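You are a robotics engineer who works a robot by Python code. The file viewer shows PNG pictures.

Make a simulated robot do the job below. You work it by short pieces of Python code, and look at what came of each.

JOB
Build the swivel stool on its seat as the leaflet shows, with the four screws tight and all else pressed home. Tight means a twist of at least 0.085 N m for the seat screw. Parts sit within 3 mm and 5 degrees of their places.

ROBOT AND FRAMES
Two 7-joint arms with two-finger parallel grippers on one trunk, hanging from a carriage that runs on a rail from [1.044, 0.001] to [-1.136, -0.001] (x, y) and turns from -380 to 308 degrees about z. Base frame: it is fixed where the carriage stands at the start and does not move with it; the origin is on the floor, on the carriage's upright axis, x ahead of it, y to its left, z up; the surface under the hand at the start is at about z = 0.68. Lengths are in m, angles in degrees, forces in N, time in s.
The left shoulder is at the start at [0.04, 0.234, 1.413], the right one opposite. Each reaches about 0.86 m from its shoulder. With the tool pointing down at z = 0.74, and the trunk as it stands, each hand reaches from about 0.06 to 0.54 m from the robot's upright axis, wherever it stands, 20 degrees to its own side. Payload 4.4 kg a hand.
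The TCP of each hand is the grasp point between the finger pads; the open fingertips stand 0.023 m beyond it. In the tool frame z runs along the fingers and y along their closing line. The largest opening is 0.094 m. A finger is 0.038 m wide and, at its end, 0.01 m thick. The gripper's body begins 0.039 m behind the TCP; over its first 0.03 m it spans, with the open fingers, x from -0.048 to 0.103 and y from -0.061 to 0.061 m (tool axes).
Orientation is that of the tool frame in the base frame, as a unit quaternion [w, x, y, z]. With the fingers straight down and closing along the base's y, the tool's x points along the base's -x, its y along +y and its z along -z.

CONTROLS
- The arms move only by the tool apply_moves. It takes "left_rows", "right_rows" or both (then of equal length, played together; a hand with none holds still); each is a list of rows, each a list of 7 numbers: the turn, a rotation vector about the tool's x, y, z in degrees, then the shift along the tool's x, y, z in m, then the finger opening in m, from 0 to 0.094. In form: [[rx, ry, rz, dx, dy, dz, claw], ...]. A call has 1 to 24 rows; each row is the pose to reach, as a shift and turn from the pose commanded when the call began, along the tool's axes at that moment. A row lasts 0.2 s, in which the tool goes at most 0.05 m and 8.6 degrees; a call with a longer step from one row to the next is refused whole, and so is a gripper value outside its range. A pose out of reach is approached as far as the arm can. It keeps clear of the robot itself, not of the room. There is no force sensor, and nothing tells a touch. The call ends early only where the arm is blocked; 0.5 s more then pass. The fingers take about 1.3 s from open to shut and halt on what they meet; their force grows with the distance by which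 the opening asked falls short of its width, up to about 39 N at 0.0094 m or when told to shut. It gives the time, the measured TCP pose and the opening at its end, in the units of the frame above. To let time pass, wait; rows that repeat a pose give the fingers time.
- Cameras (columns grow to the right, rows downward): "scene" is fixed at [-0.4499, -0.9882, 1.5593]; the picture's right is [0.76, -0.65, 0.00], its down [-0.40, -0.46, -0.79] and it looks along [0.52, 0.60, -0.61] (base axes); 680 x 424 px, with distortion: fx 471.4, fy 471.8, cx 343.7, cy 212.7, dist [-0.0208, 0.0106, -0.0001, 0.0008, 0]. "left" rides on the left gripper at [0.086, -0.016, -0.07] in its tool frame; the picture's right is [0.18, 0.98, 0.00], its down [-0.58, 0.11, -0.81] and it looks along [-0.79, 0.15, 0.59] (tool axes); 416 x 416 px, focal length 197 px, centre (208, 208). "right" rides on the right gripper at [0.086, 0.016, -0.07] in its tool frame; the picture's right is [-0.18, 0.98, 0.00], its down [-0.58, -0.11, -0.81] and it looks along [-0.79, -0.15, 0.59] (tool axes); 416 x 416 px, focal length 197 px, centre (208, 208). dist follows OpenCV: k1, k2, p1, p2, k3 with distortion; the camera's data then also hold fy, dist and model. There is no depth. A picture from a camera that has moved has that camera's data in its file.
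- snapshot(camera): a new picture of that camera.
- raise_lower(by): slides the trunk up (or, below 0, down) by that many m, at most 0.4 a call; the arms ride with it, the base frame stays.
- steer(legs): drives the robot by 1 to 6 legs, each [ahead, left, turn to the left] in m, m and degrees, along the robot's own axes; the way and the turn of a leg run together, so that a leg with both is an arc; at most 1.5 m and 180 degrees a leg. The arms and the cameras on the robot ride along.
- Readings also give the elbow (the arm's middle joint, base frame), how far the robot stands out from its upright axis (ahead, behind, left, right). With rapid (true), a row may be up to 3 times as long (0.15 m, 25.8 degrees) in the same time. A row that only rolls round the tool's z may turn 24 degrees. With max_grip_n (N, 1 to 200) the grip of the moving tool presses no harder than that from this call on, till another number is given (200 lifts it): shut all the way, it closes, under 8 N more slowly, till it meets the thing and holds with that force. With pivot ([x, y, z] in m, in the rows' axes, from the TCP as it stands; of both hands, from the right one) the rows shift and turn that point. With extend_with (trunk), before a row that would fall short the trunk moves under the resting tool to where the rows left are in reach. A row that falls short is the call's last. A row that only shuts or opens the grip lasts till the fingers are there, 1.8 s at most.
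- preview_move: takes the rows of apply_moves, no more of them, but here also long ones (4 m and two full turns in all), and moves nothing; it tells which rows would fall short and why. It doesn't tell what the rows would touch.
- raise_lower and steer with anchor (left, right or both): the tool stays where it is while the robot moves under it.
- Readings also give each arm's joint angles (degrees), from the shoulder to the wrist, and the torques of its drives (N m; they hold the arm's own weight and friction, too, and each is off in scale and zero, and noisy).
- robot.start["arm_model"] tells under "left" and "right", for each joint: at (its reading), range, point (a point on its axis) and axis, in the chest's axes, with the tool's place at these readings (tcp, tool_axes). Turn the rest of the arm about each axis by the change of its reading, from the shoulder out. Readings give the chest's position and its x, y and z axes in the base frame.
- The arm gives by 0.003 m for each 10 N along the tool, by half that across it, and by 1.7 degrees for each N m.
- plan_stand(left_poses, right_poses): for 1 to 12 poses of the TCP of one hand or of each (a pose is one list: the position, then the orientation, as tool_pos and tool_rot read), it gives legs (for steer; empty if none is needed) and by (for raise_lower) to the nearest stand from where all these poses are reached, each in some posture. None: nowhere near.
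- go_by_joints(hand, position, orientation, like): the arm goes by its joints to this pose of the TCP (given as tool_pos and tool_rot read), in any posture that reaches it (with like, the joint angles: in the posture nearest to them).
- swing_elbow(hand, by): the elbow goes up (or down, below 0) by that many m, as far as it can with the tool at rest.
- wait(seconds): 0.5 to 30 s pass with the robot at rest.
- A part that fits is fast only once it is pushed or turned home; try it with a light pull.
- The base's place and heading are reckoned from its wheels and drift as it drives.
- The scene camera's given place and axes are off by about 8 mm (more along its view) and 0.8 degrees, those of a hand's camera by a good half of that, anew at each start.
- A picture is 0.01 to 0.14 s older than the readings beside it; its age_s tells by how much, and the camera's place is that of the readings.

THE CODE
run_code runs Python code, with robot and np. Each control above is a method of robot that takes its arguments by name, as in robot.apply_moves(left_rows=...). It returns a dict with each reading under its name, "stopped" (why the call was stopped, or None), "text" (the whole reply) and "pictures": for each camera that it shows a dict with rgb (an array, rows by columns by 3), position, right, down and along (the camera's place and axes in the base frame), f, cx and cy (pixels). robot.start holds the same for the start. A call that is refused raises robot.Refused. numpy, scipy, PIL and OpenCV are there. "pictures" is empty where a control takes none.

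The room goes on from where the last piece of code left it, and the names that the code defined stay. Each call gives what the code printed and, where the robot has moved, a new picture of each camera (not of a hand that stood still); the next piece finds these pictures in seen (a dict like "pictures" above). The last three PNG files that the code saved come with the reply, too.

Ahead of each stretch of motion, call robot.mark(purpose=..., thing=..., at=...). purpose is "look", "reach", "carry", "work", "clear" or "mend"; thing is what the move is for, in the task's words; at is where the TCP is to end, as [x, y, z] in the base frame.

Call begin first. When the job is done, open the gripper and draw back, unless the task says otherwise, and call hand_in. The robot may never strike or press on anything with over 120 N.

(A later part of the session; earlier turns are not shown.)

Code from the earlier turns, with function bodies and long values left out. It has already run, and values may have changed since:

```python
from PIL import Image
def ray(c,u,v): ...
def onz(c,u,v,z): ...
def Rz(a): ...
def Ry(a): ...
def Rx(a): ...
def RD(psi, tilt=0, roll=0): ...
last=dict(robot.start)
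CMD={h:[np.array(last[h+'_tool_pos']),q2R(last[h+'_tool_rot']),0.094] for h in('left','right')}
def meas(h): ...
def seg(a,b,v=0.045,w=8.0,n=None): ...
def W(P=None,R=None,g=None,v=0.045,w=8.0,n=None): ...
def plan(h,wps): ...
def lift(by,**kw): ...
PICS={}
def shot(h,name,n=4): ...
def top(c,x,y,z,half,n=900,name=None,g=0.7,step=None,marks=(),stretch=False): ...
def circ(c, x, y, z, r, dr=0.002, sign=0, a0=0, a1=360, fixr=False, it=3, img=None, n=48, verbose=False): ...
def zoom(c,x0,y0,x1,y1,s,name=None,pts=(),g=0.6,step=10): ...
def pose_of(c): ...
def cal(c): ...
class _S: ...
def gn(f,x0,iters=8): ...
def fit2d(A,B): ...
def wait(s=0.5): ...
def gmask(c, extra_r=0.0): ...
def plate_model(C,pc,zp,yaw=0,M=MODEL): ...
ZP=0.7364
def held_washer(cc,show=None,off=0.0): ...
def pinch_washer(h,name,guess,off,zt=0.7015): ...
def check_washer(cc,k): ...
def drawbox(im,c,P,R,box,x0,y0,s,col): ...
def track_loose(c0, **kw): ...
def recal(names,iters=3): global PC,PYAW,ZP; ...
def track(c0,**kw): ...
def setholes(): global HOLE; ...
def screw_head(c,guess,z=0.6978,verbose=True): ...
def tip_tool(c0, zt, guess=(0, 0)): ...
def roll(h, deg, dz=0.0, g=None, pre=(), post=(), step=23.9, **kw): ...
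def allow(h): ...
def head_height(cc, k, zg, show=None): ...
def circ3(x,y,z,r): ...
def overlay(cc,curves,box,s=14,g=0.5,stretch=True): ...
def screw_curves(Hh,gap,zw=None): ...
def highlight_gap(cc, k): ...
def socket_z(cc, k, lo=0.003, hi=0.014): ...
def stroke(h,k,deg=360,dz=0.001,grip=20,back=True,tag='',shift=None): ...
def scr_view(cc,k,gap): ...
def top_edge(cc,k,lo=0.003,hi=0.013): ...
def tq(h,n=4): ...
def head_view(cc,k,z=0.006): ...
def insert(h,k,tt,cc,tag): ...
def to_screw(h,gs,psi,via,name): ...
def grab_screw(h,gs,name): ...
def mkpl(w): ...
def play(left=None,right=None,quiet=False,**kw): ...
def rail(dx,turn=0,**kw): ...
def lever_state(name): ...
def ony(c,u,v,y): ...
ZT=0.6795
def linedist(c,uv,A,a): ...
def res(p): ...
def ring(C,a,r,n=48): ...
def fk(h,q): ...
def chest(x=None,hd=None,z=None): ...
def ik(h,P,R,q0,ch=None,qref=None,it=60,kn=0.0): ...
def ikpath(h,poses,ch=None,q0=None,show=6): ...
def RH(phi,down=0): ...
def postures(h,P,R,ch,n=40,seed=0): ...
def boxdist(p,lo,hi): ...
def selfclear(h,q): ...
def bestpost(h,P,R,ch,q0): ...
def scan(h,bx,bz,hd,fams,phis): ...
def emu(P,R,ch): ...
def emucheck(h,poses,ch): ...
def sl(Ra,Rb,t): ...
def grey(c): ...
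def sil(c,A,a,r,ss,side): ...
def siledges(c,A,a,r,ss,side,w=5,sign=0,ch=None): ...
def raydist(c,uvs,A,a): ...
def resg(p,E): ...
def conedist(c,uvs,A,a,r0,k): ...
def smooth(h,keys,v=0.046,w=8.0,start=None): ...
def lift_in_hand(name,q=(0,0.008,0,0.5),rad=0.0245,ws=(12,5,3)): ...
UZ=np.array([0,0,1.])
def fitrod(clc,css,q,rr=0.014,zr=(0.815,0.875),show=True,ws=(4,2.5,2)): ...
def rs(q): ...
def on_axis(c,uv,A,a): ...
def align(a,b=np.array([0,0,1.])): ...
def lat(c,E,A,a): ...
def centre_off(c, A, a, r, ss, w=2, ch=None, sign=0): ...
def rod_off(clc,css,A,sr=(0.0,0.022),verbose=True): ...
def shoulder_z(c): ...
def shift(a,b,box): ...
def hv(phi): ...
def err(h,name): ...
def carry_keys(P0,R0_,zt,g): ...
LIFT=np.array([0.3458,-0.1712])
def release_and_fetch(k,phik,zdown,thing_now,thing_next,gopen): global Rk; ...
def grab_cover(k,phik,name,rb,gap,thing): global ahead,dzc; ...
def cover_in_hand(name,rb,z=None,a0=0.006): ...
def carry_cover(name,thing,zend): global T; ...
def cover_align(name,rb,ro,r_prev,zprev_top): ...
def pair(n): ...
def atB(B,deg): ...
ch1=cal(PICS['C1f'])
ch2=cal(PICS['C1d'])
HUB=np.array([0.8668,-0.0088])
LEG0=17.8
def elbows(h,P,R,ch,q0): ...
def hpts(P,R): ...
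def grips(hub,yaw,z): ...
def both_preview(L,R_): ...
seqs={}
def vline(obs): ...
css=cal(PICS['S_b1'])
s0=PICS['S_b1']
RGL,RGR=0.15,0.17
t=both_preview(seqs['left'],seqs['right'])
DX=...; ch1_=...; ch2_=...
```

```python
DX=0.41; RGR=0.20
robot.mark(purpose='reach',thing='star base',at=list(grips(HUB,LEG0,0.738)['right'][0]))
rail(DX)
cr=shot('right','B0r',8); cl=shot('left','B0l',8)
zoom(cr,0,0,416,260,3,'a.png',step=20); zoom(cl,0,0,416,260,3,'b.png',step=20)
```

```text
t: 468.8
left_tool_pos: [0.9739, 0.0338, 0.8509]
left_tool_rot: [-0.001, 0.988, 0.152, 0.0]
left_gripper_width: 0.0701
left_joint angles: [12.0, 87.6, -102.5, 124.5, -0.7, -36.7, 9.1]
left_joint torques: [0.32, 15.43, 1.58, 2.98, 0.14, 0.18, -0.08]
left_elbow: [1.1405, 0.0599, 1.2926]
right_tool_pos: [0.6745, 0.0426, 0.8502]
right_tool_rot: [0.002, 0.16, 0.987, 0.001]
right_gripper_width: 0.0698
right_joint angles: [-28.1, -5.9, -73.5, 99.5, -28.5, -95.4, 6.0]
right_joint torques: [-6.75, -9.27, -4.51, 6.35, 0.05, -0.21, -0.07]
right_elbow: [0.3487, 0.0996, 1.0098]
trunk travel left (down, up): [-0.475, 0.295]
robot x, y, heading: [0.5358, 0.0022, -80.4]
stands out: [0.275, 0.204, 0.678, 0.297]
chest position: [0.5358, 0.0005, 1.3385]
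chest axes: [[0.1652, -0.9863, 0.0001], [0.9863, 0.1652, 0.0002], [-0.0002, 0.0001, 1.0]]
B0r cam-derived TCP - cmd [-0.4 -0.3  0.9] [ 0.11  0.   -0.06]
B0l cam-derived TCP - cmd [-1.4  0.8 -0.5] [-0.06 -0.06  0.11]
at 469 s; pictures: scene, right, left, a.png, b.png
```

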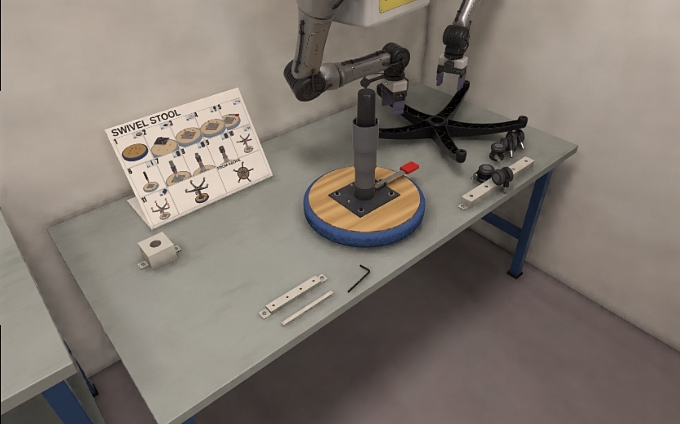

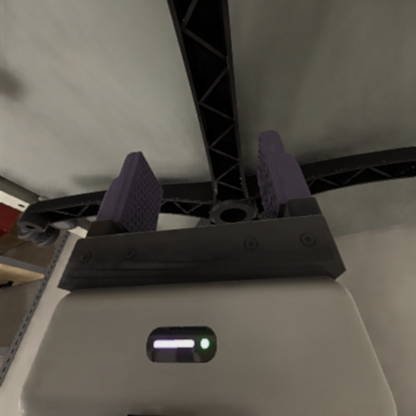

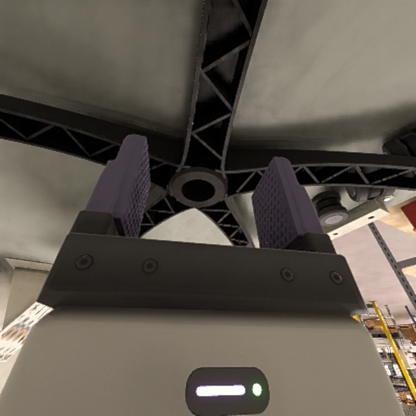

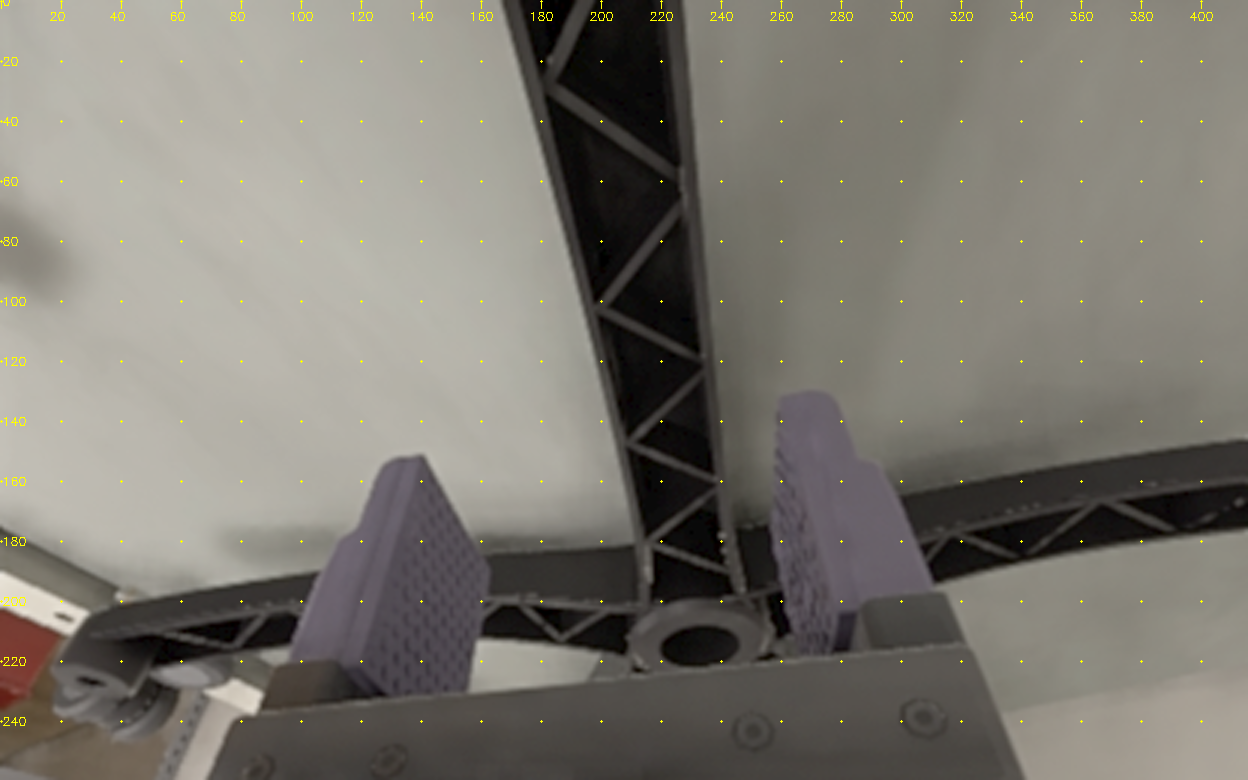

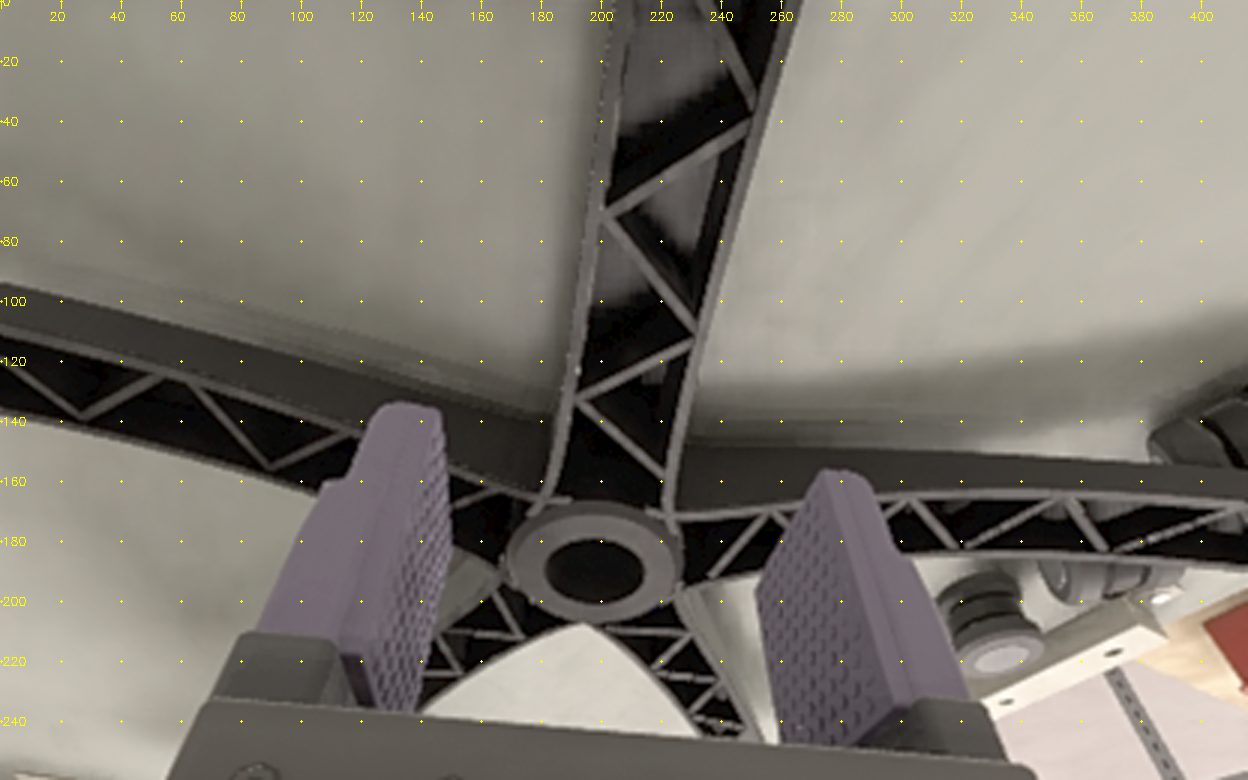

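```python
cR=cal(PICS['B0r']); cL=cal(PICS['B0l'])
for z in(0.734,0.738,0.742):
    a_=circ(cL,*onz(cL,198,189.7,z)[:2],z,0.021,0.004,1); b_=circ(cR,*onz(cR,233,214.3,z)[:2],z,0.021,0.004,1,a0=60,a1=280)
    print(z,'left',a_.round(4),'right',b_.round(4))
zh=0.738; hl=circ(cL,*onz(cL,198,189.7,zh)[:2],zh,0.021,0.004,1)
def legcoords(X,hub,yaw): d=X-np.r_[hub,0]; return round(d@hv(yaw),4),round(d@hv(yaw+90),4),round(X[2],4)
def onplane(c,uv,P0,n): d=ray(c,*uv); return c['position']+d*((P0-c['position'])@n)/(d@n)
# legs D (90) and B (-54) seen from the side by the left camera, near wall: top and bottom edges
H3=np.r_[hl[:2],0]
for nm,yw,side,uvs in[('D top',LEG0+72,-1,[(170,162),(110,139),(60,123),(5,109)]),('D bottom',LEG0+72,-1,[(175,137),(110,121),(60,107),(5,94)]),('B top',LEG0-72,1,[(235,171),(300,165),(355,164),(410,167)]),('B bottom',LEG0-72,1,[(235,148),(300,150),(355,152),(410,156)])]:
    out=[]
    for uv in uvs:
        w=0.02
        for k in range(3):
            X=onplane(cL,uv,H3+side*w*hv(yw+90),hv(yw+90)); r_=(X-H3)@hv(yw); w=0.024-0.04*r_
        out.append(legcoords(X,hl[:2],yw))
    print(nm,out)
top(cL,*(hl[:2]+0.11*hv(LEG0)[:2]),0.738,0.14,900,'a.png',stretch=True,g=0.5)
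top(cR,*(hl[:2]+0.15*hv(LEG0+144)[:2]),0.745,0.14,900,'b.png',stretch=True,g=0.5)
```

```text
0.734 left [ 0.856  -0.0126  0.0237  0.1193] right [ 0.8759 -0.0137  0.0235  0.1223]
0.738 left [ 0.8601 -0.0108  0.0232  0.1162] right [ 0.8701 -0.0116  0.0231  0.1199]
0.742 left [ 0.8643 -0.0089  0.0227  0.1136] right [ 0.8643 -0.0095  0.0226  0.1176]
D top [(np.float64(0.0493), np.float64(-0.022), np.float64(0.7281)), (np.float64(0.1193), np.float64(-0.0192), np.float64(0.7251)), (np.float64(0.1666), np.float64(-0.0173), np.float64(0.7276)), (np.float64(0.2081), np.float64(-0.0157), np.float64(0.7347))]
D bottom [(np.float64(0.0482), np.float64(-0.0221), np.float64(0.6752)), (np.float64(0.1277), np.float64(-0.0189), np.float64(0.6944)), (np.float64(0.1759), np.float64(-0.017), np.float64(0.703)), (np.float64(0.2179), np.float64(-0.0153), np.float64(0.7143))]
B top [(np.float64(0.0525), np.float64(0.0219), np.float64(0.7293)), (np.float64(0.1347), np.float64(0.0186), np.float64(0.7268)), (np.float64(0.1987), np.float64(0.0161), np.float64(0.7319)), (np.float64(0.2552), np.float64(0.0138), np.float64(0.7433))]
B bottom [(np.float64(0.0563), np.float64(0.0217), np.float64(0.6824)), (np.float64(0.1424), np.float64(0.0183), np.float64(0.6977)), (np.float64(0.2079), np.float64(0.0157), np.float64(0.71)), (np.float64(0.2656), np.float64(0.0134), np.float64(0.7247))]
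at 469 s; pictures: a.png, b.png
```

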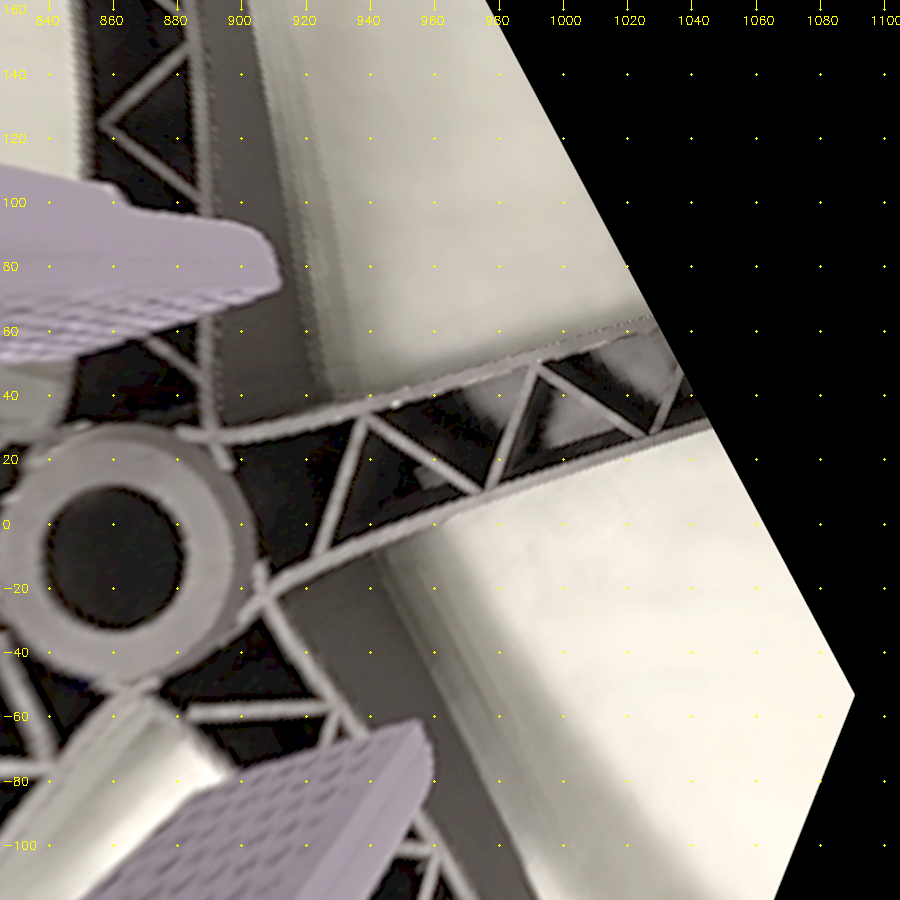

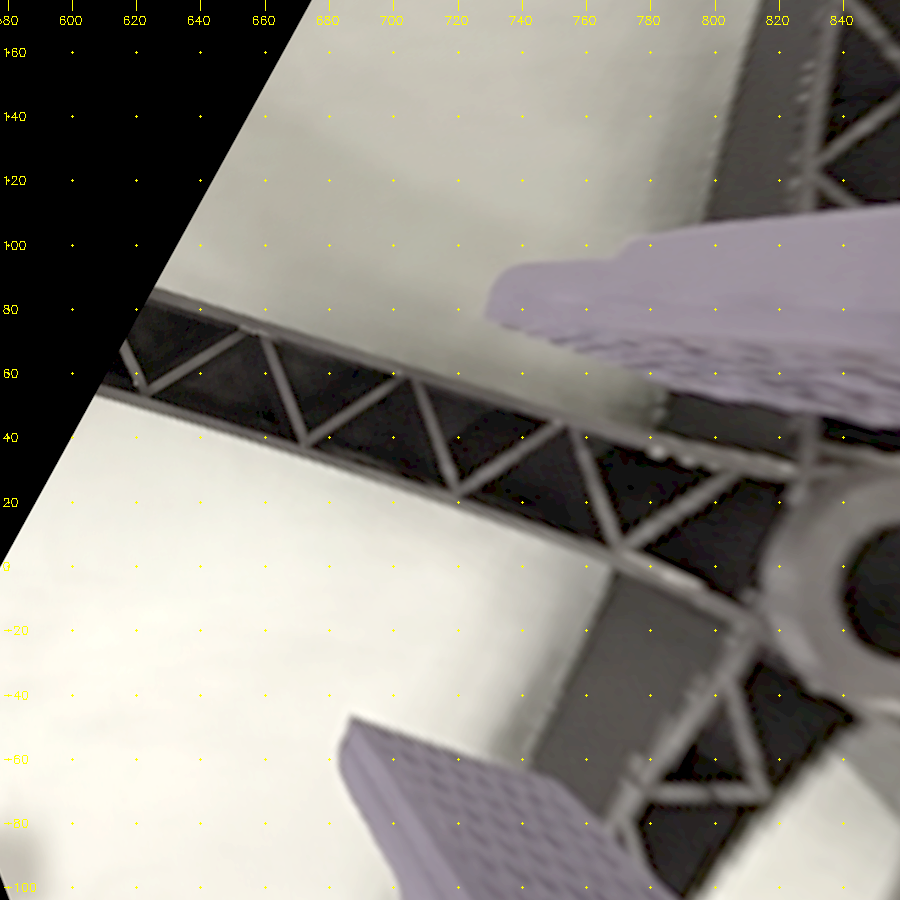

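```python
HUB=np.array([0.8643,-0.0092]); LEG0=18.1; ZH=0.742
def grips(hub,yaw,zh):   # zh: height of the hub's top
    return {'left':(np.r_[hub,zh-0.020]+RGL*hv(yaw),RD(yaw+180)),'right':(np.r_[hub,zh-0.003]+RGR*hv(yaw+144),RD(yaw+144-180))}
g_=grips(HUB,LEG0,ZH)
ps={h:smooth(h,[(g_[h][0]+[0,0,0.05],g_[h][1],0.064),(g_[h][0],g_[h][1],0.056)],v=0.035) for h in g_}
n=max(len(x) for x in ps.values()); ps={h:x+[x[-1]]*(n-len(x)) for h,x in ps.items()}
t=both_preview(ps['left'],ps['right']); print(t)
robot.mark(purpose='reach',thing='star base',at=list(g_['right'][0]))
if t.startswith('every') and play(**ps):
    cr=shot('right','B1r',8); cl=shot('left','B1l',8); ims=[]
    for h,c,zt in(('right',cr,0.738),('left',cl,0.732)):
        P,R=pose_of(c); ims.append(top(cal(c),P[0],P[1],zt,0.06,600,None,stretch=True,g=0.5,marks=[(P[0],P[1],0.002)]))
    Image.fromarray(np.hstack(ims)).save('a.png')
```

```text
every row is in reach
left t 470.9 P [1.0063 0.0375 0.7216] err mm [-0.6  0.1 -0.4] rot err [-0.02  0.11 -0.15] g 0.0558
   q [8.2, 71.8, -100.2, 97.1, -3.4, -25.0, 14.8] tau [0.52, 15.56, 1.76, 1.35, 0.07, 0.08, -0.07] elbow [1.1164, 0.0422, 1.1934]
right t 470.9 P [0.6723 0.0538 0.7406] err mm [-1.7  1.5  1.6] rot err [-0.08  0.24 -0.05] g 0.0558
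   q [-24.5, -7.1, -70.1, 78.7, -26.0, -78.0, 11.5] tau [-6.62, -9.1, -4.07, 6.55, -0.03, -0.1, -0.03] elbow [0.36, 0.0752, 0.997]
B1r cam-derived TCP - cmd [-0.4  0.4  2.5] [ 0.06  0.23 -0.14]
B1l cam-derived TCP - cmd [-2.2  0.9  0.6] [0.05 0.18 0.02]
at 471 s; pictures: scene, right, left, a.png
```

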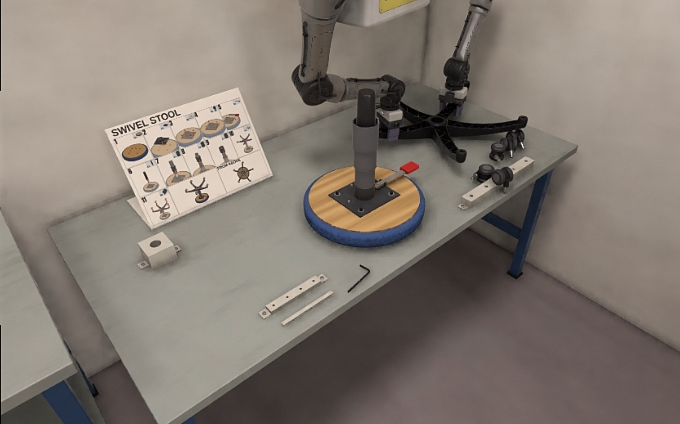

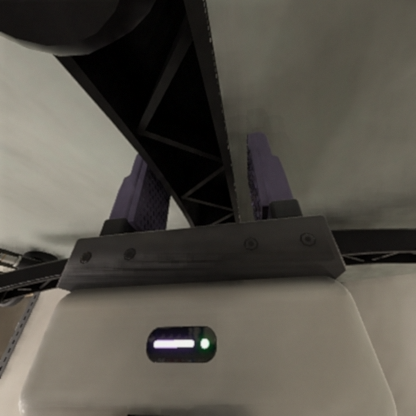

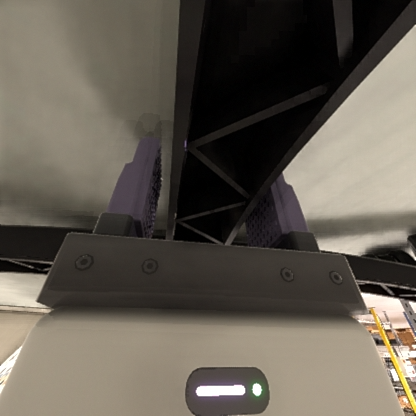

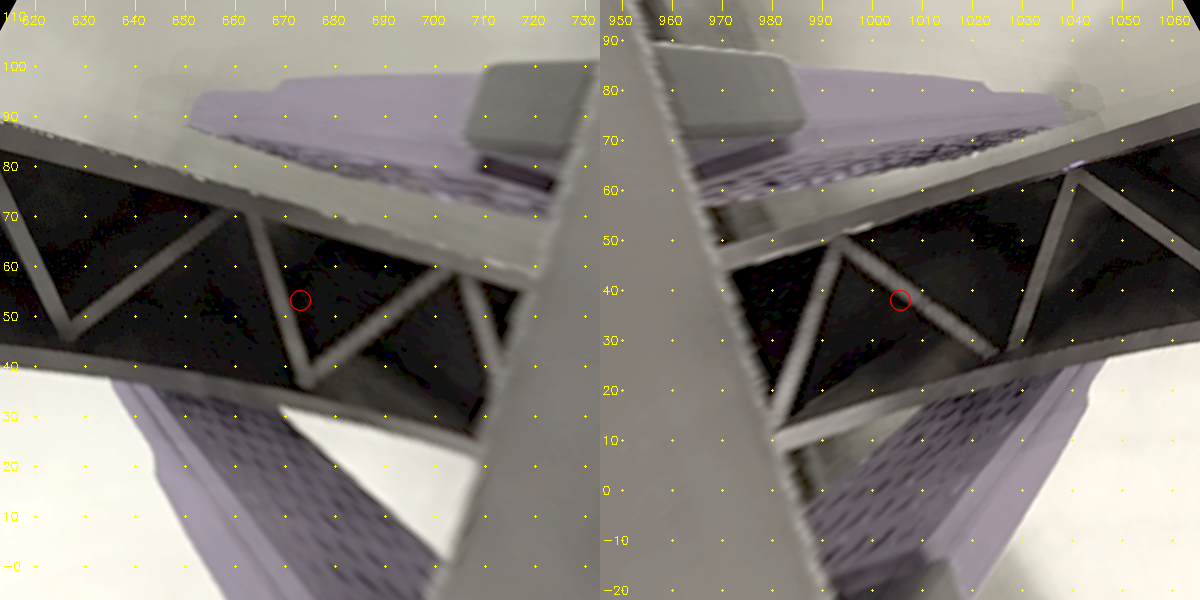

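```python
robot.mark(purpose='carry',thing='star base',at=list(grips(LIFT,0,1.06)['right'][0]))
play(left=plan('left',[W(g=0.0,n=1)]),right=plan('right',[W(g=0.0,n=1)]),max_grip_n=200)
shot('right','B2r',8); shot('left','B2l',8)
Rkeep={h:CMD[h][1].copy() for h in CMD}; Pkeep={h:CMD[h][0].copy() for h in CMD}; z0=last['chest position'][2]
if 0.025<last['left_gripper_width']<0.045 and 0.025<last['right_gripper_width']<0.045:
    lift(0.29)
    for h in CMD: print(h,CMD[h][2],((CMD[h][0]-Pkeep[h])*1000).round(1))
    shot('right','B3r',8); shot('left','B3l',8)
    for k,box in(('r',(120,20,230,215)),('l',(190,20,300,215))): print(k,'shift of the leg in the picture',shift(PICS['B2'+k],PICS['B3'+k],box))
    s=shot('scene','S_b3',12); zoom(s,330,0,600,150,5,'a.png')
```

```text
left t 472.2 P [1.0065 0.0371 0.7216] err mm [-0.4 -0.3 -0.4] rot err [-0.02  0.11 -0.15] g 0.0414
   q [8.1, 71.8, -100.2, 97.1, -3.5, -25.0, 14.7] tau [-0.05, 14.12, 0.87, 2.46, 0.09, 0.45, -0.07] elbow [1.1164, 0.0422, 1.1934]
right t 472.2 P [0.6734 0.0543 0.7405] err mm [-0.6  2.   1.5] rot err [ 0.    0.   -0.05] g 0.0393
   q [-24.5, -7.0, -70.1, 78.8, -26.1, -77.9, 11.5] tau [-6.87, -10.39, -4.51, 6.79, 0.45, 0.3, -0.07] elbow [0.363, 0.0771, 0.9983]
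B2r cam-derived TCP - cmd [-2.2  0.8  2.2] [-0.16  0.15 -0.25]
B2l cam-derived TCP - cmd [-2.   0.5  0.7] [ 0.02  0.14 -0.06]
t: 476.3
left_tool_pos: [1.005, 0.039, 1.0127]
left_tool_rot: [0.0, 0.988, 0.156, 0.0]
left_gripper_width: 0.0414
left_joint angles: [9.1, 72.1, -101.5, 97.8, -4.2, -25.5, 15.7]
left_joint torques: [1.84, 17.01, 1.88, 3.91, -0.02, 0.37, -0.01]
left_elbow: [1.1193, 0.0423, 1.4835]
right_tool_pos: [0.6728, 0.0538, 1.0288]
right_tool_rot: [-0.001, 0.156, 0.988, 0.001]
right_gripper_width: 0.0393
right_joint angles: [-24.4, -6.8, -70.5, 79.3, -25.7, -78.4, 11.7]
right_joint torques: [-5.91, -12.72, -5.01, 8.95, -0.24, 0.09, -0.1]
right_elbow: [0.3613, 0.0743, 1.2848]
trunk travel left (down, up): [-0.765, 0.005]
robot x, y, heading: [0.5362, 0.0022, -80.4]
stands out: [0.275, 0.179, 0.65, 0.298]
chest position: [0.5351, 0.001, 1.6253]
chest axes: [[0.1653, -0.9862, -0.0001], [0.9862, 0.1653, -0.0005], [0.0005, 0.0, 1.0]]
left 0.0 [ -1.9   1.6 290.7]
right 0.0 [ -1.2   1.5 289.8]
B3r cam-derived TCP - cmd [1.1 1.4 1.4] [ 0.06  0.08 -0.15]
B3l cam-derived TCP - cmd [ 0.1  0.5 -1.4] [ 0.09 -0.04 -0.  ]
r shift of the leg in the picture [-0.57656235 -0.41499025]
l shift of the leg in the picture [-0.14580044  0.4891644 ]
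at 476 s; pictures: scene, right, left, a.png
```

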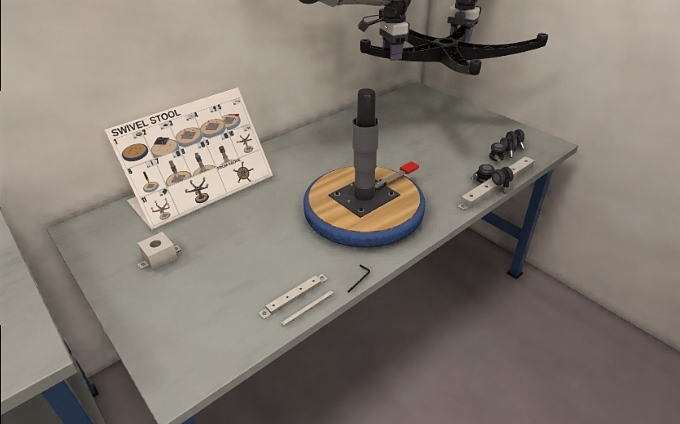

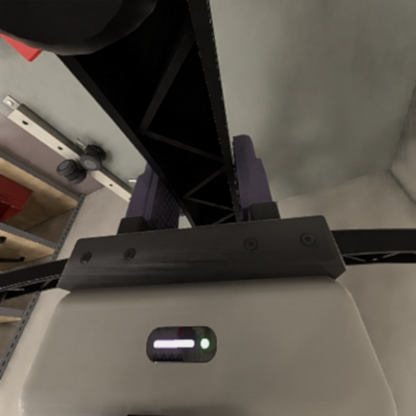

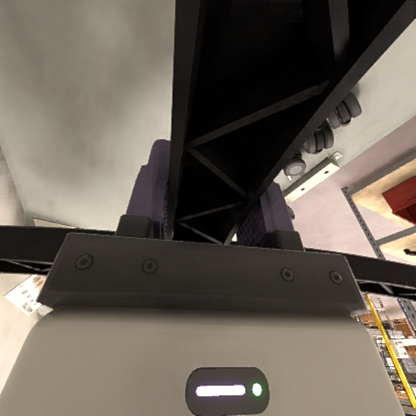

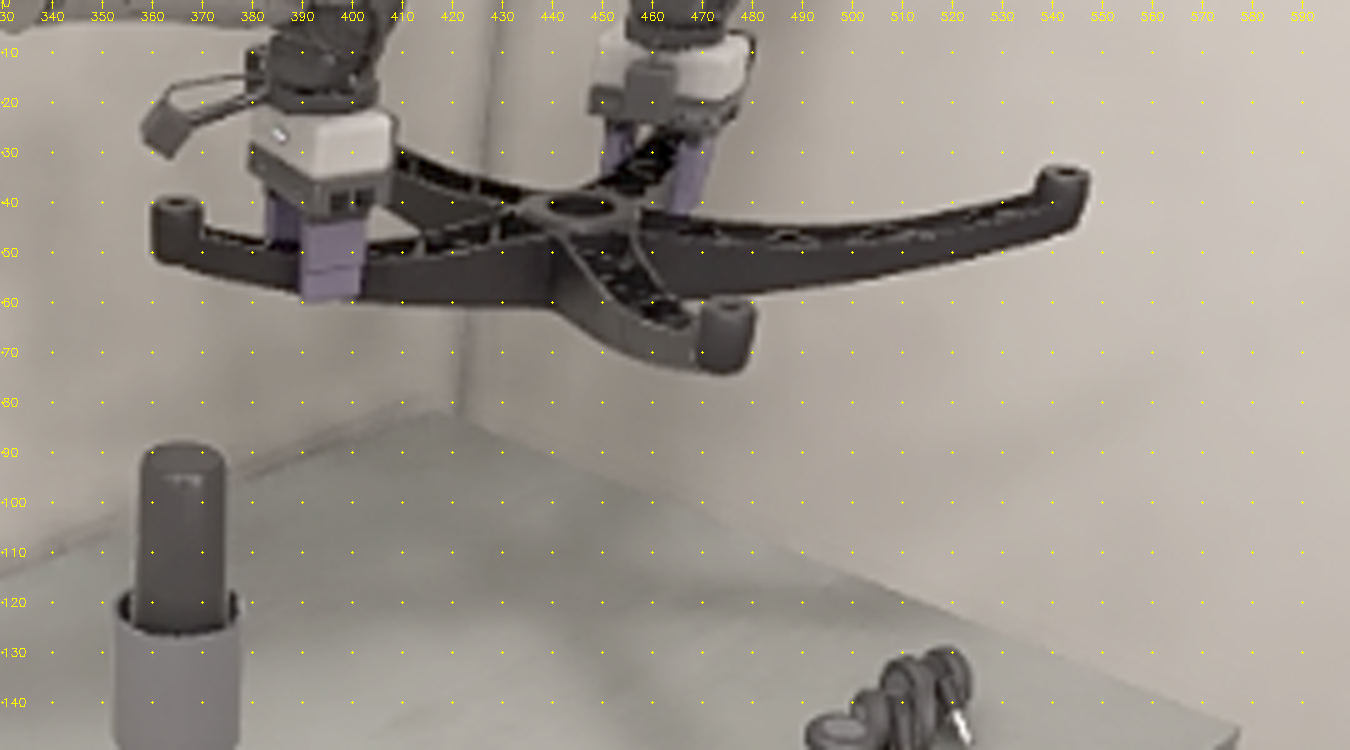

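```python
H0=np.r_[HUB,ZH]; HIN={}
for h in('left','right'):
    P,R=pose_of(PICS['B2'+h[0]]); HIN[h]=(R.T@(H0-P),R.T@Rz(LEG0))
def hubpose(tag):
    out=[]
    for h in('left','right'):
        P,R=pose_of(PICS[tag+h[0]]); X=P+R@HIN[h][0]; Rh=R@HIN[h][1]; out.append((X,Rh)); print('  hub by',h,(X*1000).round(1),'lean',np.degrees(Rh[:2,2]).round(2),'yaw %.2f'%np.degrees(np.arctan2(Rh[1,0],Rh[0,0])))
    return (out[0][0]+out[1][0])/2
Hn=hubpose('B3'); HC=[Hn.copy(),Rz(LEG0)]   # commanded hub pose
def rigid(keys,v=0.036,w=3.0,n=None):
    path=smooth('left',[(P,R,0) for P,R in keys],v=v,w=w,start=(HC[0],HC[1],0)) if n is None else seg((HC[0],HC[1],0),(np.array(keys[0][0]),keys[0][1],0),n=n)
    ps={h:[(P+R@HC[1].T@(CMD[h][0]-HC[0]),R@HC[1].T@CMD[h][1],0.0) for P,R,_ in path] for h in('left','right')}
    return ps,path
def do_rigid(keys,**kw):
    ps,path=rigid(keys,**kw); t=both_preview(ps['left'][-24:],ps['right'][-24:])
    if not t.startswith('every'): print(t); return False
    ok=play(**ps)
    if ok: HC[0],HC[1]=path[-1][0].copy(),path[-1][1].copy()
    return ok
keys=[([0.81,-0.028,1.10],Rz(16)),([0.68,-0.07,1.135],Rz(11.5)),([0.50,-0.125,1.137],Rz(4)),(np.r_[LIFT,1.133],Rz(0))]
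ps,path=rigid(keys); print(len(path))
for h in ps:
    o=ikpath(h,ps[h],show=0); m=9
    for (q,e,pts),(P,R,_) in zip(o,path):
        tips=np.array([P+R@(0.297*hv(72*k))+[0,0,0.04] for k in range(5)]); arm=np.vstack([np.linspace(pts[2],pts[3],5),np.linspace(pts[3],pts[5],5)])
        m=min(m,np.linalg.norm(arm[:,None]-tips[None],axis=2).min())
    print(h,'arm axis to leg tips',round(m,3))
robot.mark(purpose='carry',thing='star base',at=list(ps['right'][-1][0]))
if do_rigid(keys):
    cr=shot('right','B4r',8); cl=shot('left','B4l',8); Hn=hubpose('B4')
    s=shot('scene','S_b4',16); zoom(s,240,0,520,140,5,'a.png')
    for c,nm in((cr,'b.png'),(cl,'c.png')):
        Image.fromarray(overlay(cal(c),[ring(np.r_[LIFT,z],UZ,r_) for z,r_ in[(0.737,0.03),(0.777,0.03),(0.84,0.032),(0.90,0.0354),(0.973,0.0354),(0.7337,0.155)]],(0,0,416,260),3)).save(nm)
```

```text
hub by left [ 863.5   -7.3 1031.5] lean [-0.14 -0.04] yaw 18.05
  hub by right [ 865.1   -8.3 1030.2] lean [ 0.06 -0.24] yaw 18.13
17
left arm axis to leg tips 0.109
right arm axis to leg tips 0.126
left t 480.2 P [ 0.4955 -0.1703  1.1157] err mm [1.4 0.1 0.8] rot err [-0.   -0.23  0.15] g 0.0414
   q [24.4, 8.1, -95.3, 104.5, 23.6, -94.1, -2.2] tau [9.95, -8.89, 7.12, 8.17, -0.51, 0.41, -0.04] elbow [0.8176, -0.1474, 1.2835]
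right t 480.2 P [ 0.1821 -0.052   1.1336] err mm [-0.8  1.1  2.6] rot err [ 0.25 -0.66 -0.06] g 0.0393
   q [-51.2, 72.6, -40.2, 129.5, -2.9, -49.7, 34.3] tau [-3.53, 8.5, -0.89, 6.56, -0.25, -0.31, -0.28] elbow [-0.0511, -0.0519, 1.5271]
B4r cam-derived TCP - cmd [-1.1  0.1  2. ] [ 0.3  -0.64 -0.16]
B4l cam-derived TCP - cmd [ 1.1 -1.7 -0.4] [ 0.03 -0.53  0.24]
  hub by left [ 346.3 -172.  1133.7] lean [-0.5   0.02] yaw 0.15
  hub by right [ 344.6 -171.9 1135.4] lean [-0.7  -0.48] yaw -0.01
at 480 s; pictures: scene, right, left, a.png, b.png, c.png
```

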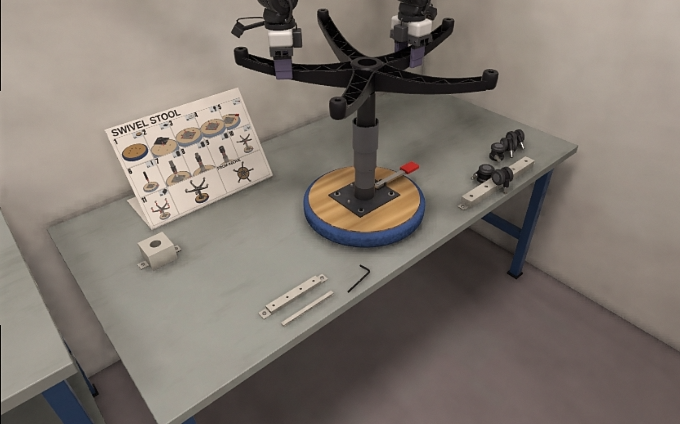

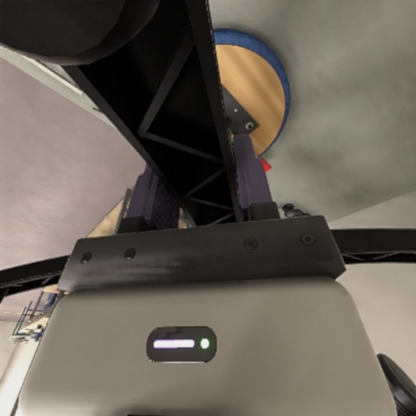

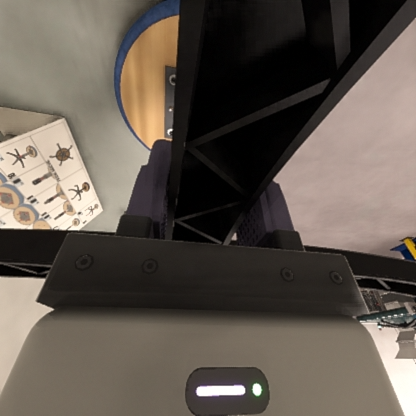

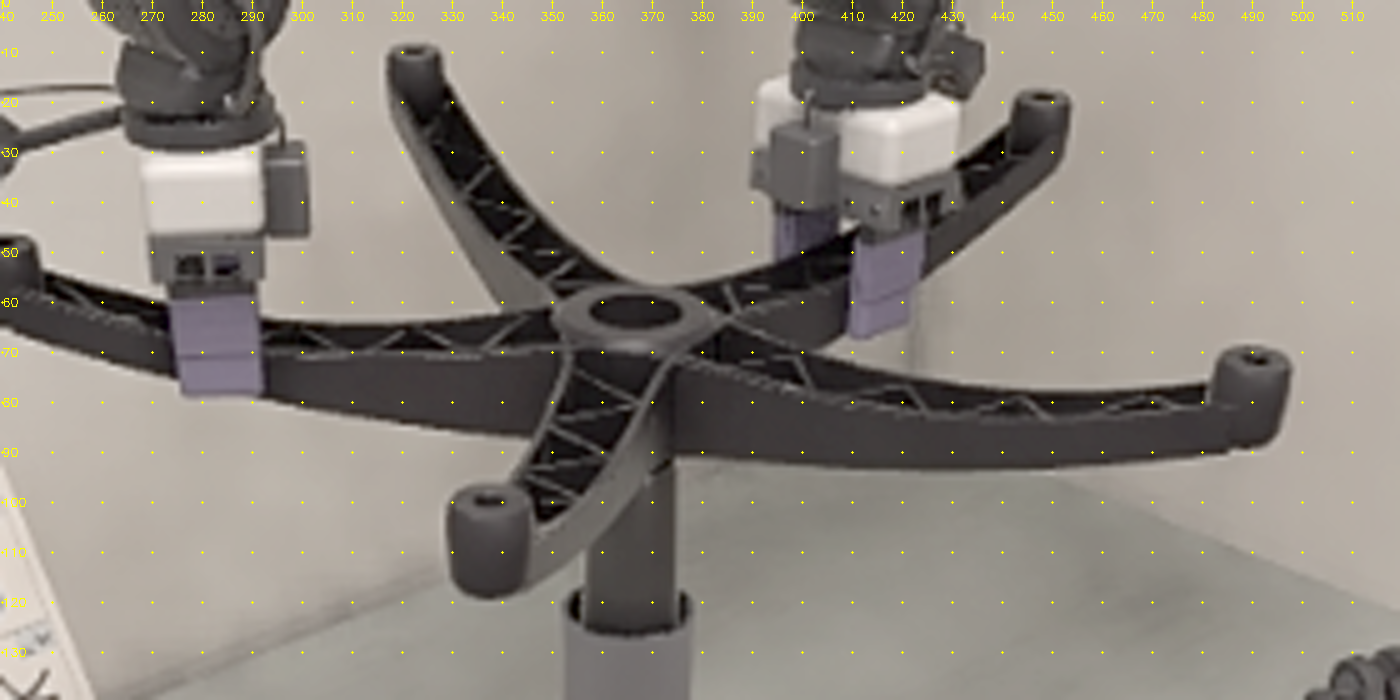

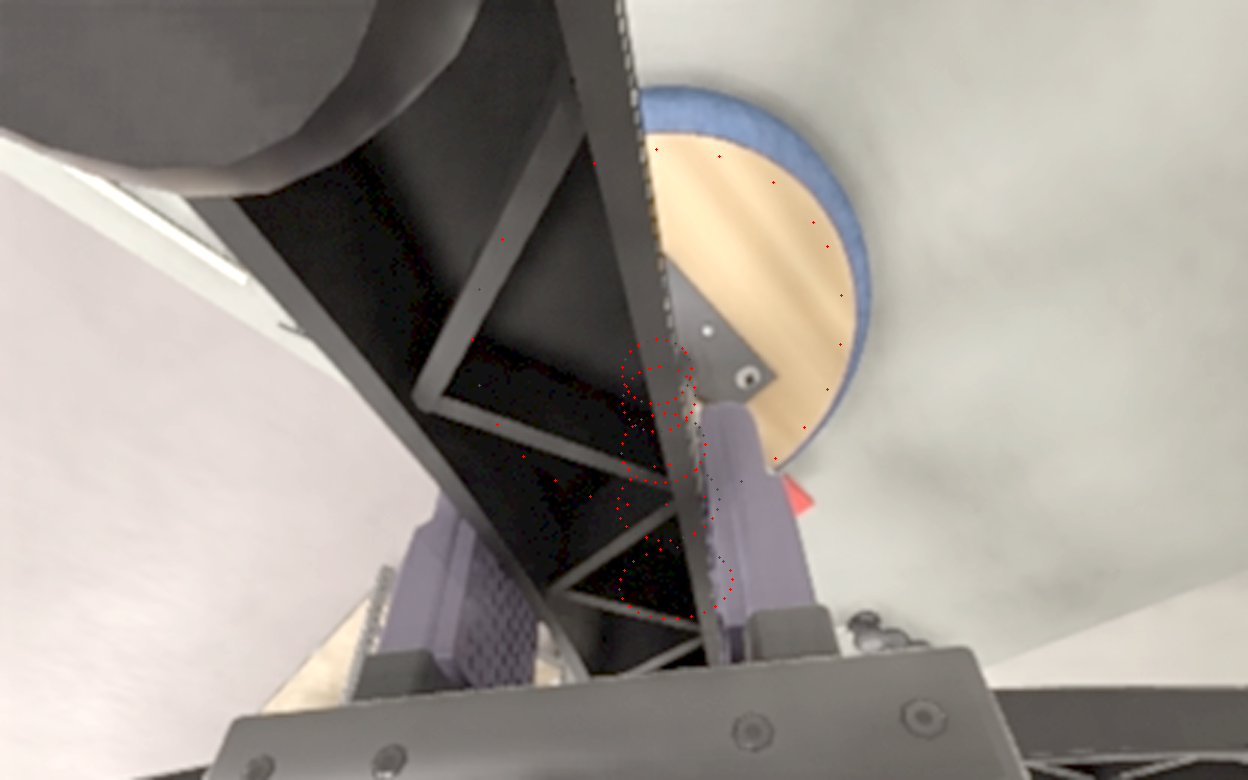

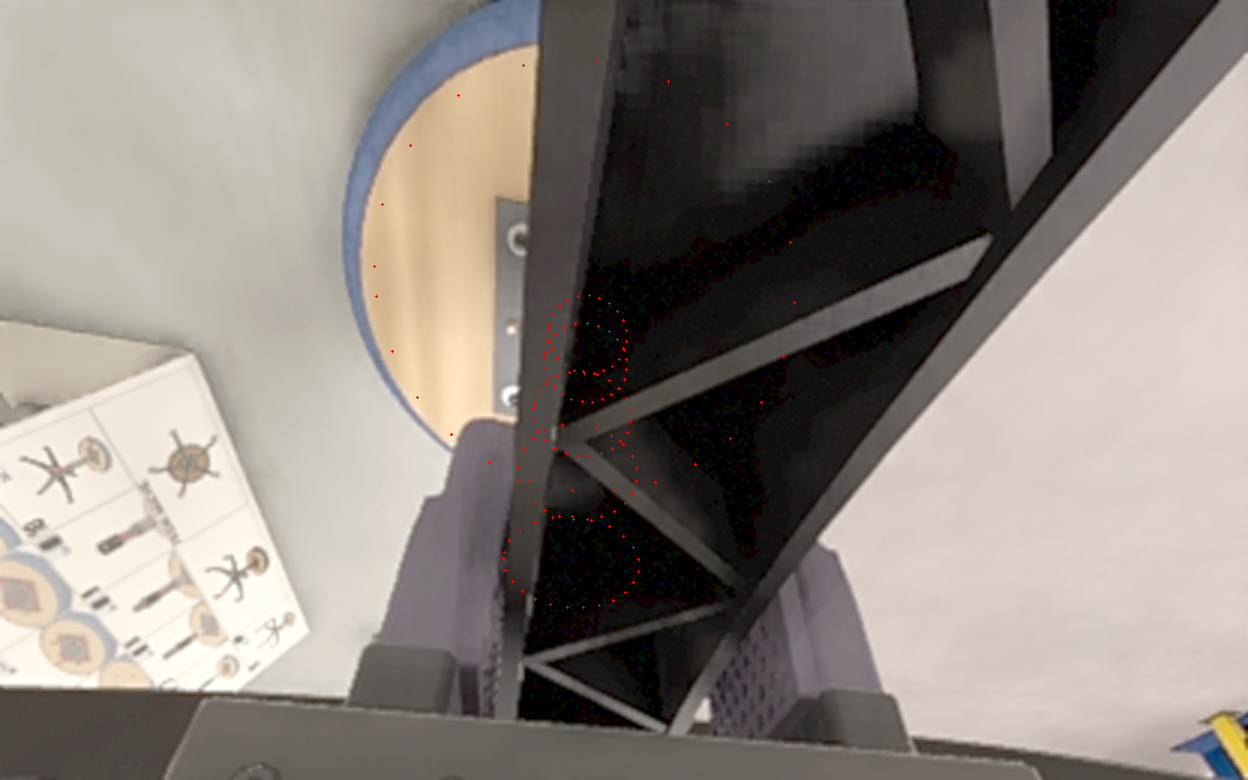

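```python
cR=cal(PICS['B4r']); cL=cal(PICS['B4l']); css=cal(PICS['S_b4'])
for nm,c,a0,a1 in(('right',cR,40,140),('left',cL,20,135)):
    for fix in(False,True):
        r=circ(c,*LIFT,0.7337,0.1655,0.008,-1,a0=a0,a1=a1,fixr=fix); print(nm,'seat rim',(r[:3]*1000).round(1),r[3].round(2))
print('seat rim in L67',circ(cal(PICS['L67']),*LIFT,0.7337,0.1655,0.008,-1,a0=30,a1=180),'in scene',circ(css,*LIFT,0.7337,0.1655,0.008,-1))
print('corner right cam',onz(cR,258.8,125,ZP)-[0.08,0.08,0],'left cam',onz(cL,165.6,66,ZP)-[0.08,0.08,0])
r=circ(css,*LIFT,1.134,0.0227,0.006,1); print('hub bore in the scene',r,'along e_s',(r[:2]-LIFT)@[0.72,-0.69]*1000)
o=centre_off(css,np.r_[LIFT,0],UZ,0.024,np.arange(0.995,1.015,0.002),w=2); print('lift along e_s',o[0]*1000)
o=centre_off(cal(PICS['S_b3']),np.r_[LIFT,0],UZ,0.023,np.arange(1.02,1.045,0.002),w=2); print('lift top along e_s',o[0]*1000)
a_=top(cR,0.39,-0.09,ZP,0.06,600,None,stretch=True); b_=top(cL,0.39,-0.09,ZP,0.06,600,None,stretch=True); Image.fromarray(np.hstack([a_,b_])).save('a.png')
```

```text
right seat rim [ 346.8 -170.4  163. ] 0.08
right seat rim [ 346.8 -173.1  165.5] 0.15
left seat rim [ 343.7 -170.6  163.7] 0.16
left seat rim [ 343.3 -172.6  165.5] 0.24
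seat rim in L67 [ 0.34524988 -0.17221387  0.16312819  0.17846494] in scene [ 0.34404641 -0.17250678  0.16265259  0.44589812]
corner right cam [ 0.34511731 -0.18155022  0.73672784] left cam [ 0.34396972 -0.1828168   0.73672784]
hub bore in the scene [ 0.34299752 -0.17593488  0.02302237  0.28380593] along e_s 1.2492804308390273
lift along e_s 0.8433260384346706
lift top along e_s 1.0231612275589819
at 480 s; pictures: a.png
```

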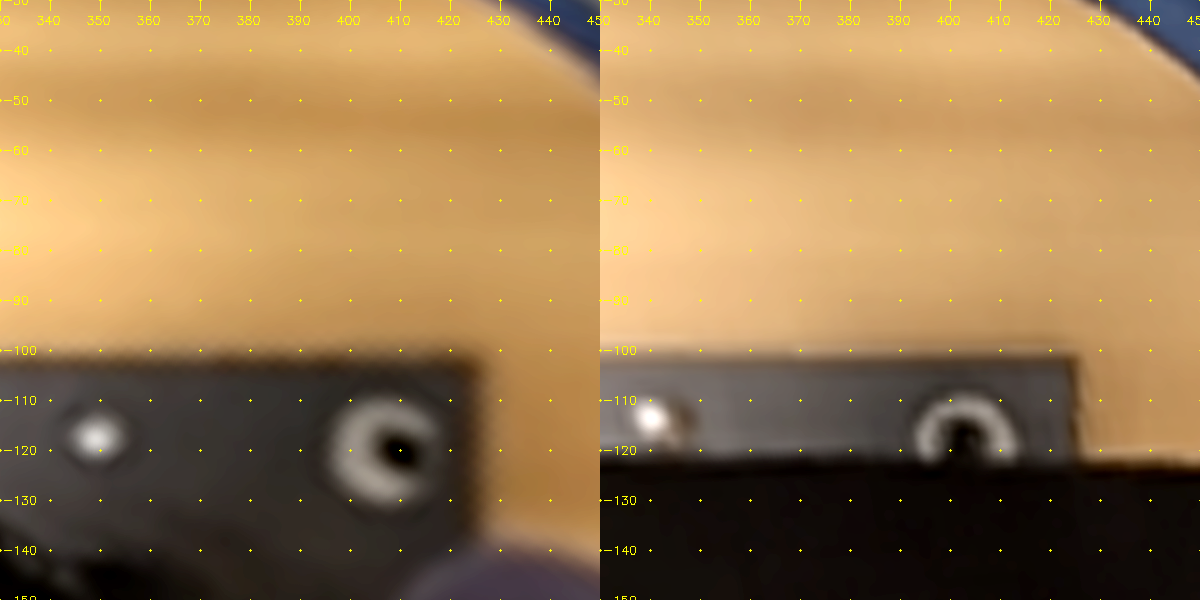

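```python
robot.mark(purpose='work',thing='star base',at=list(CMD['right'][0]-[0,0,0.075]))
Rlv=Ry(0.45)@Rx(-0.15); Hxy=np.array([0.3458,-0.1707])
def zerr(): return np.mean([meas(h)[0][2]-CMD[h][0][2] for h in('left','right')])
e0=zerr(); print('free error',e0*1000)
ok=do_rigid([(np.r_[Hxy,1.122],Rlv),(np.r_[Hxy,1.085],Rlv)],v=0.014); print('err',zerr()*1000)
for z in(1.068,1.052,1.038):
    if not ok or zerr()-e0>0.0025: break
    ok=do_rigid([(np.r_[Hxy,z],Rlv)],n=2); print(z,'err',zerr()*1000)
cr=shot('right','B5r',8); cl=shot('left','B5l',8); Hn=hubpose('B5')
s=shot('scene','S_b5',16); zoom(s,320,60,420,160,10,'a.png')
```

```text
free error 1.719361589521129
left t 481.4 P [ 0.496  -0.1714  1.0661] err mm [ 2.1 -1.5  0.4] rot err [-0.31 -0.22 -0.07] g 0.0414
   q [22.7, 8.0, -96.7, 96.3, 21.2, -85.7, -4.2] tau [9.46, -9.58, 7.53, 9.55, -0.22, 0.64, 0.04] elbow [0.8166, -0.1344, 1.2792]
right t 481.4 P [ 0.1847 -0.0504  1.0848] err mm [1.8 2.2 0.8] rot err [ 0.25 -0.1  -0.21] g 0.0393
   q [-45.7, 65.2, -42.5, 120.8, -0.8, -48.3, 28.2] tau [-4.02, 8.45, -0.31, 6.77, -0.42, 0.2, -0.46] elbow [-0.0355, -0.0248, 1.4853]
err 0.6172508215835926
left t 482.3 P [ 0.4957 -0.1707  1.048 ] err mm [ 1.8 -0.8 -0.7] rot err [-0.19 -0.11 -0.07] g 0.0414
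   q [22.1, 7.7, -96.9, 93.1, 20.8, -82.8, -5.0] tau [9.55, -9.25, 7.03, 9.24, -0.31, 0.57, 0.13] elbow [0.8177, -0.1302, 1.2789]
right t 482.3 P [ 0.1844 -0.0525  1.0687] err mm [1.5 0.1 1.7] rot err [ 0.28  0.01 -0.21] g 0.0393
   q [-43.9, 63.1, -43.2, 117.8, -0.2, -47.5, 26.5] tau [-4.1, 8.96, -0.3, 7.26, -0.43, 0.24, -0.39] elbow [-0.0278, -0.0191, 1.4746]
1.068 err 0.5172508215834926
left t 483.2 P [ 0.4964 -0.1709  1.0331] err mm [ 2.5 -1.   0.4] rot err [-0.31 -0.22  0.04] g 0.0414
   q [22.2, 7.0, -98.1, 89.8, 20.9, -80.0, -4.6] tau [8.84, -9.6, 6.8, 9.3, -0.05, 0.54, 0.03] elbow [0.8102, -0.1344, 1.2788]
right t 483.2 P [ 0.1838 -0.0529  1.0513] err mm [ 0.9 -0.3  0.3] rot err [ 0.36 -0.13  0.15] g 0.0393
   q [-42.2, 61.2, -43.9, 114.5, 0.4, -45.9, 25.0] tau [-4.02, 9.03, -0.34, 6.97, -0.35, 0.02, -0.34] elbow [-0.0204, -0.0156, 1.4655]
1.052 err 0.36725082158339806
left t 484.0 P [ 0.4954 -0.1712  1.022 ] err mm [ 1.5 -1.3  3.3] rot err [-1.34  0.13  0.27] g 0.0418
   q [21.6, 6.6, -98.4, 87.6, 19.5, -77.9, -4.7] tau [9.06, -8.32, 6.82, 7.33, -0.14, 0.65, 0.05] elbow [0.809, -0.1302, 1.2763]
right t 484.0 P [ 0.1826 -0.0529  1.037 ] err mm [-0.3 -0.3  0. ] rot err [-0.48  0.26 -0.06] g 0.0394
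   q [-41.5, 59.3, -44.1, 111.9, -0.8, -45.1, 24.5] tau [-5.2, 8.67, -0.04, 4.79, -0.33, 0.04, -0.2] elbow [-0.0168, -0.0052, 1.4536]
1.038 err 1.667250821583477
B5r cam-derived TCP - cmd [ 0.8 -0.7  1.2] [-0.56  0.37  0.05]
B5l cam-derived TCP - cmd [ 0.1 -1.3  3.3] [-1.22  0.06  0.22]
  hub by left [ 345.9 -171.7 1043. ] lean [0.42 1.47] yaw 0.19
  hub by right [ 346.  -172.2 1037.6] lean [0.72 0.46] yaw 0.09
at 484 s; pictures: scene, right, left, a.png
```

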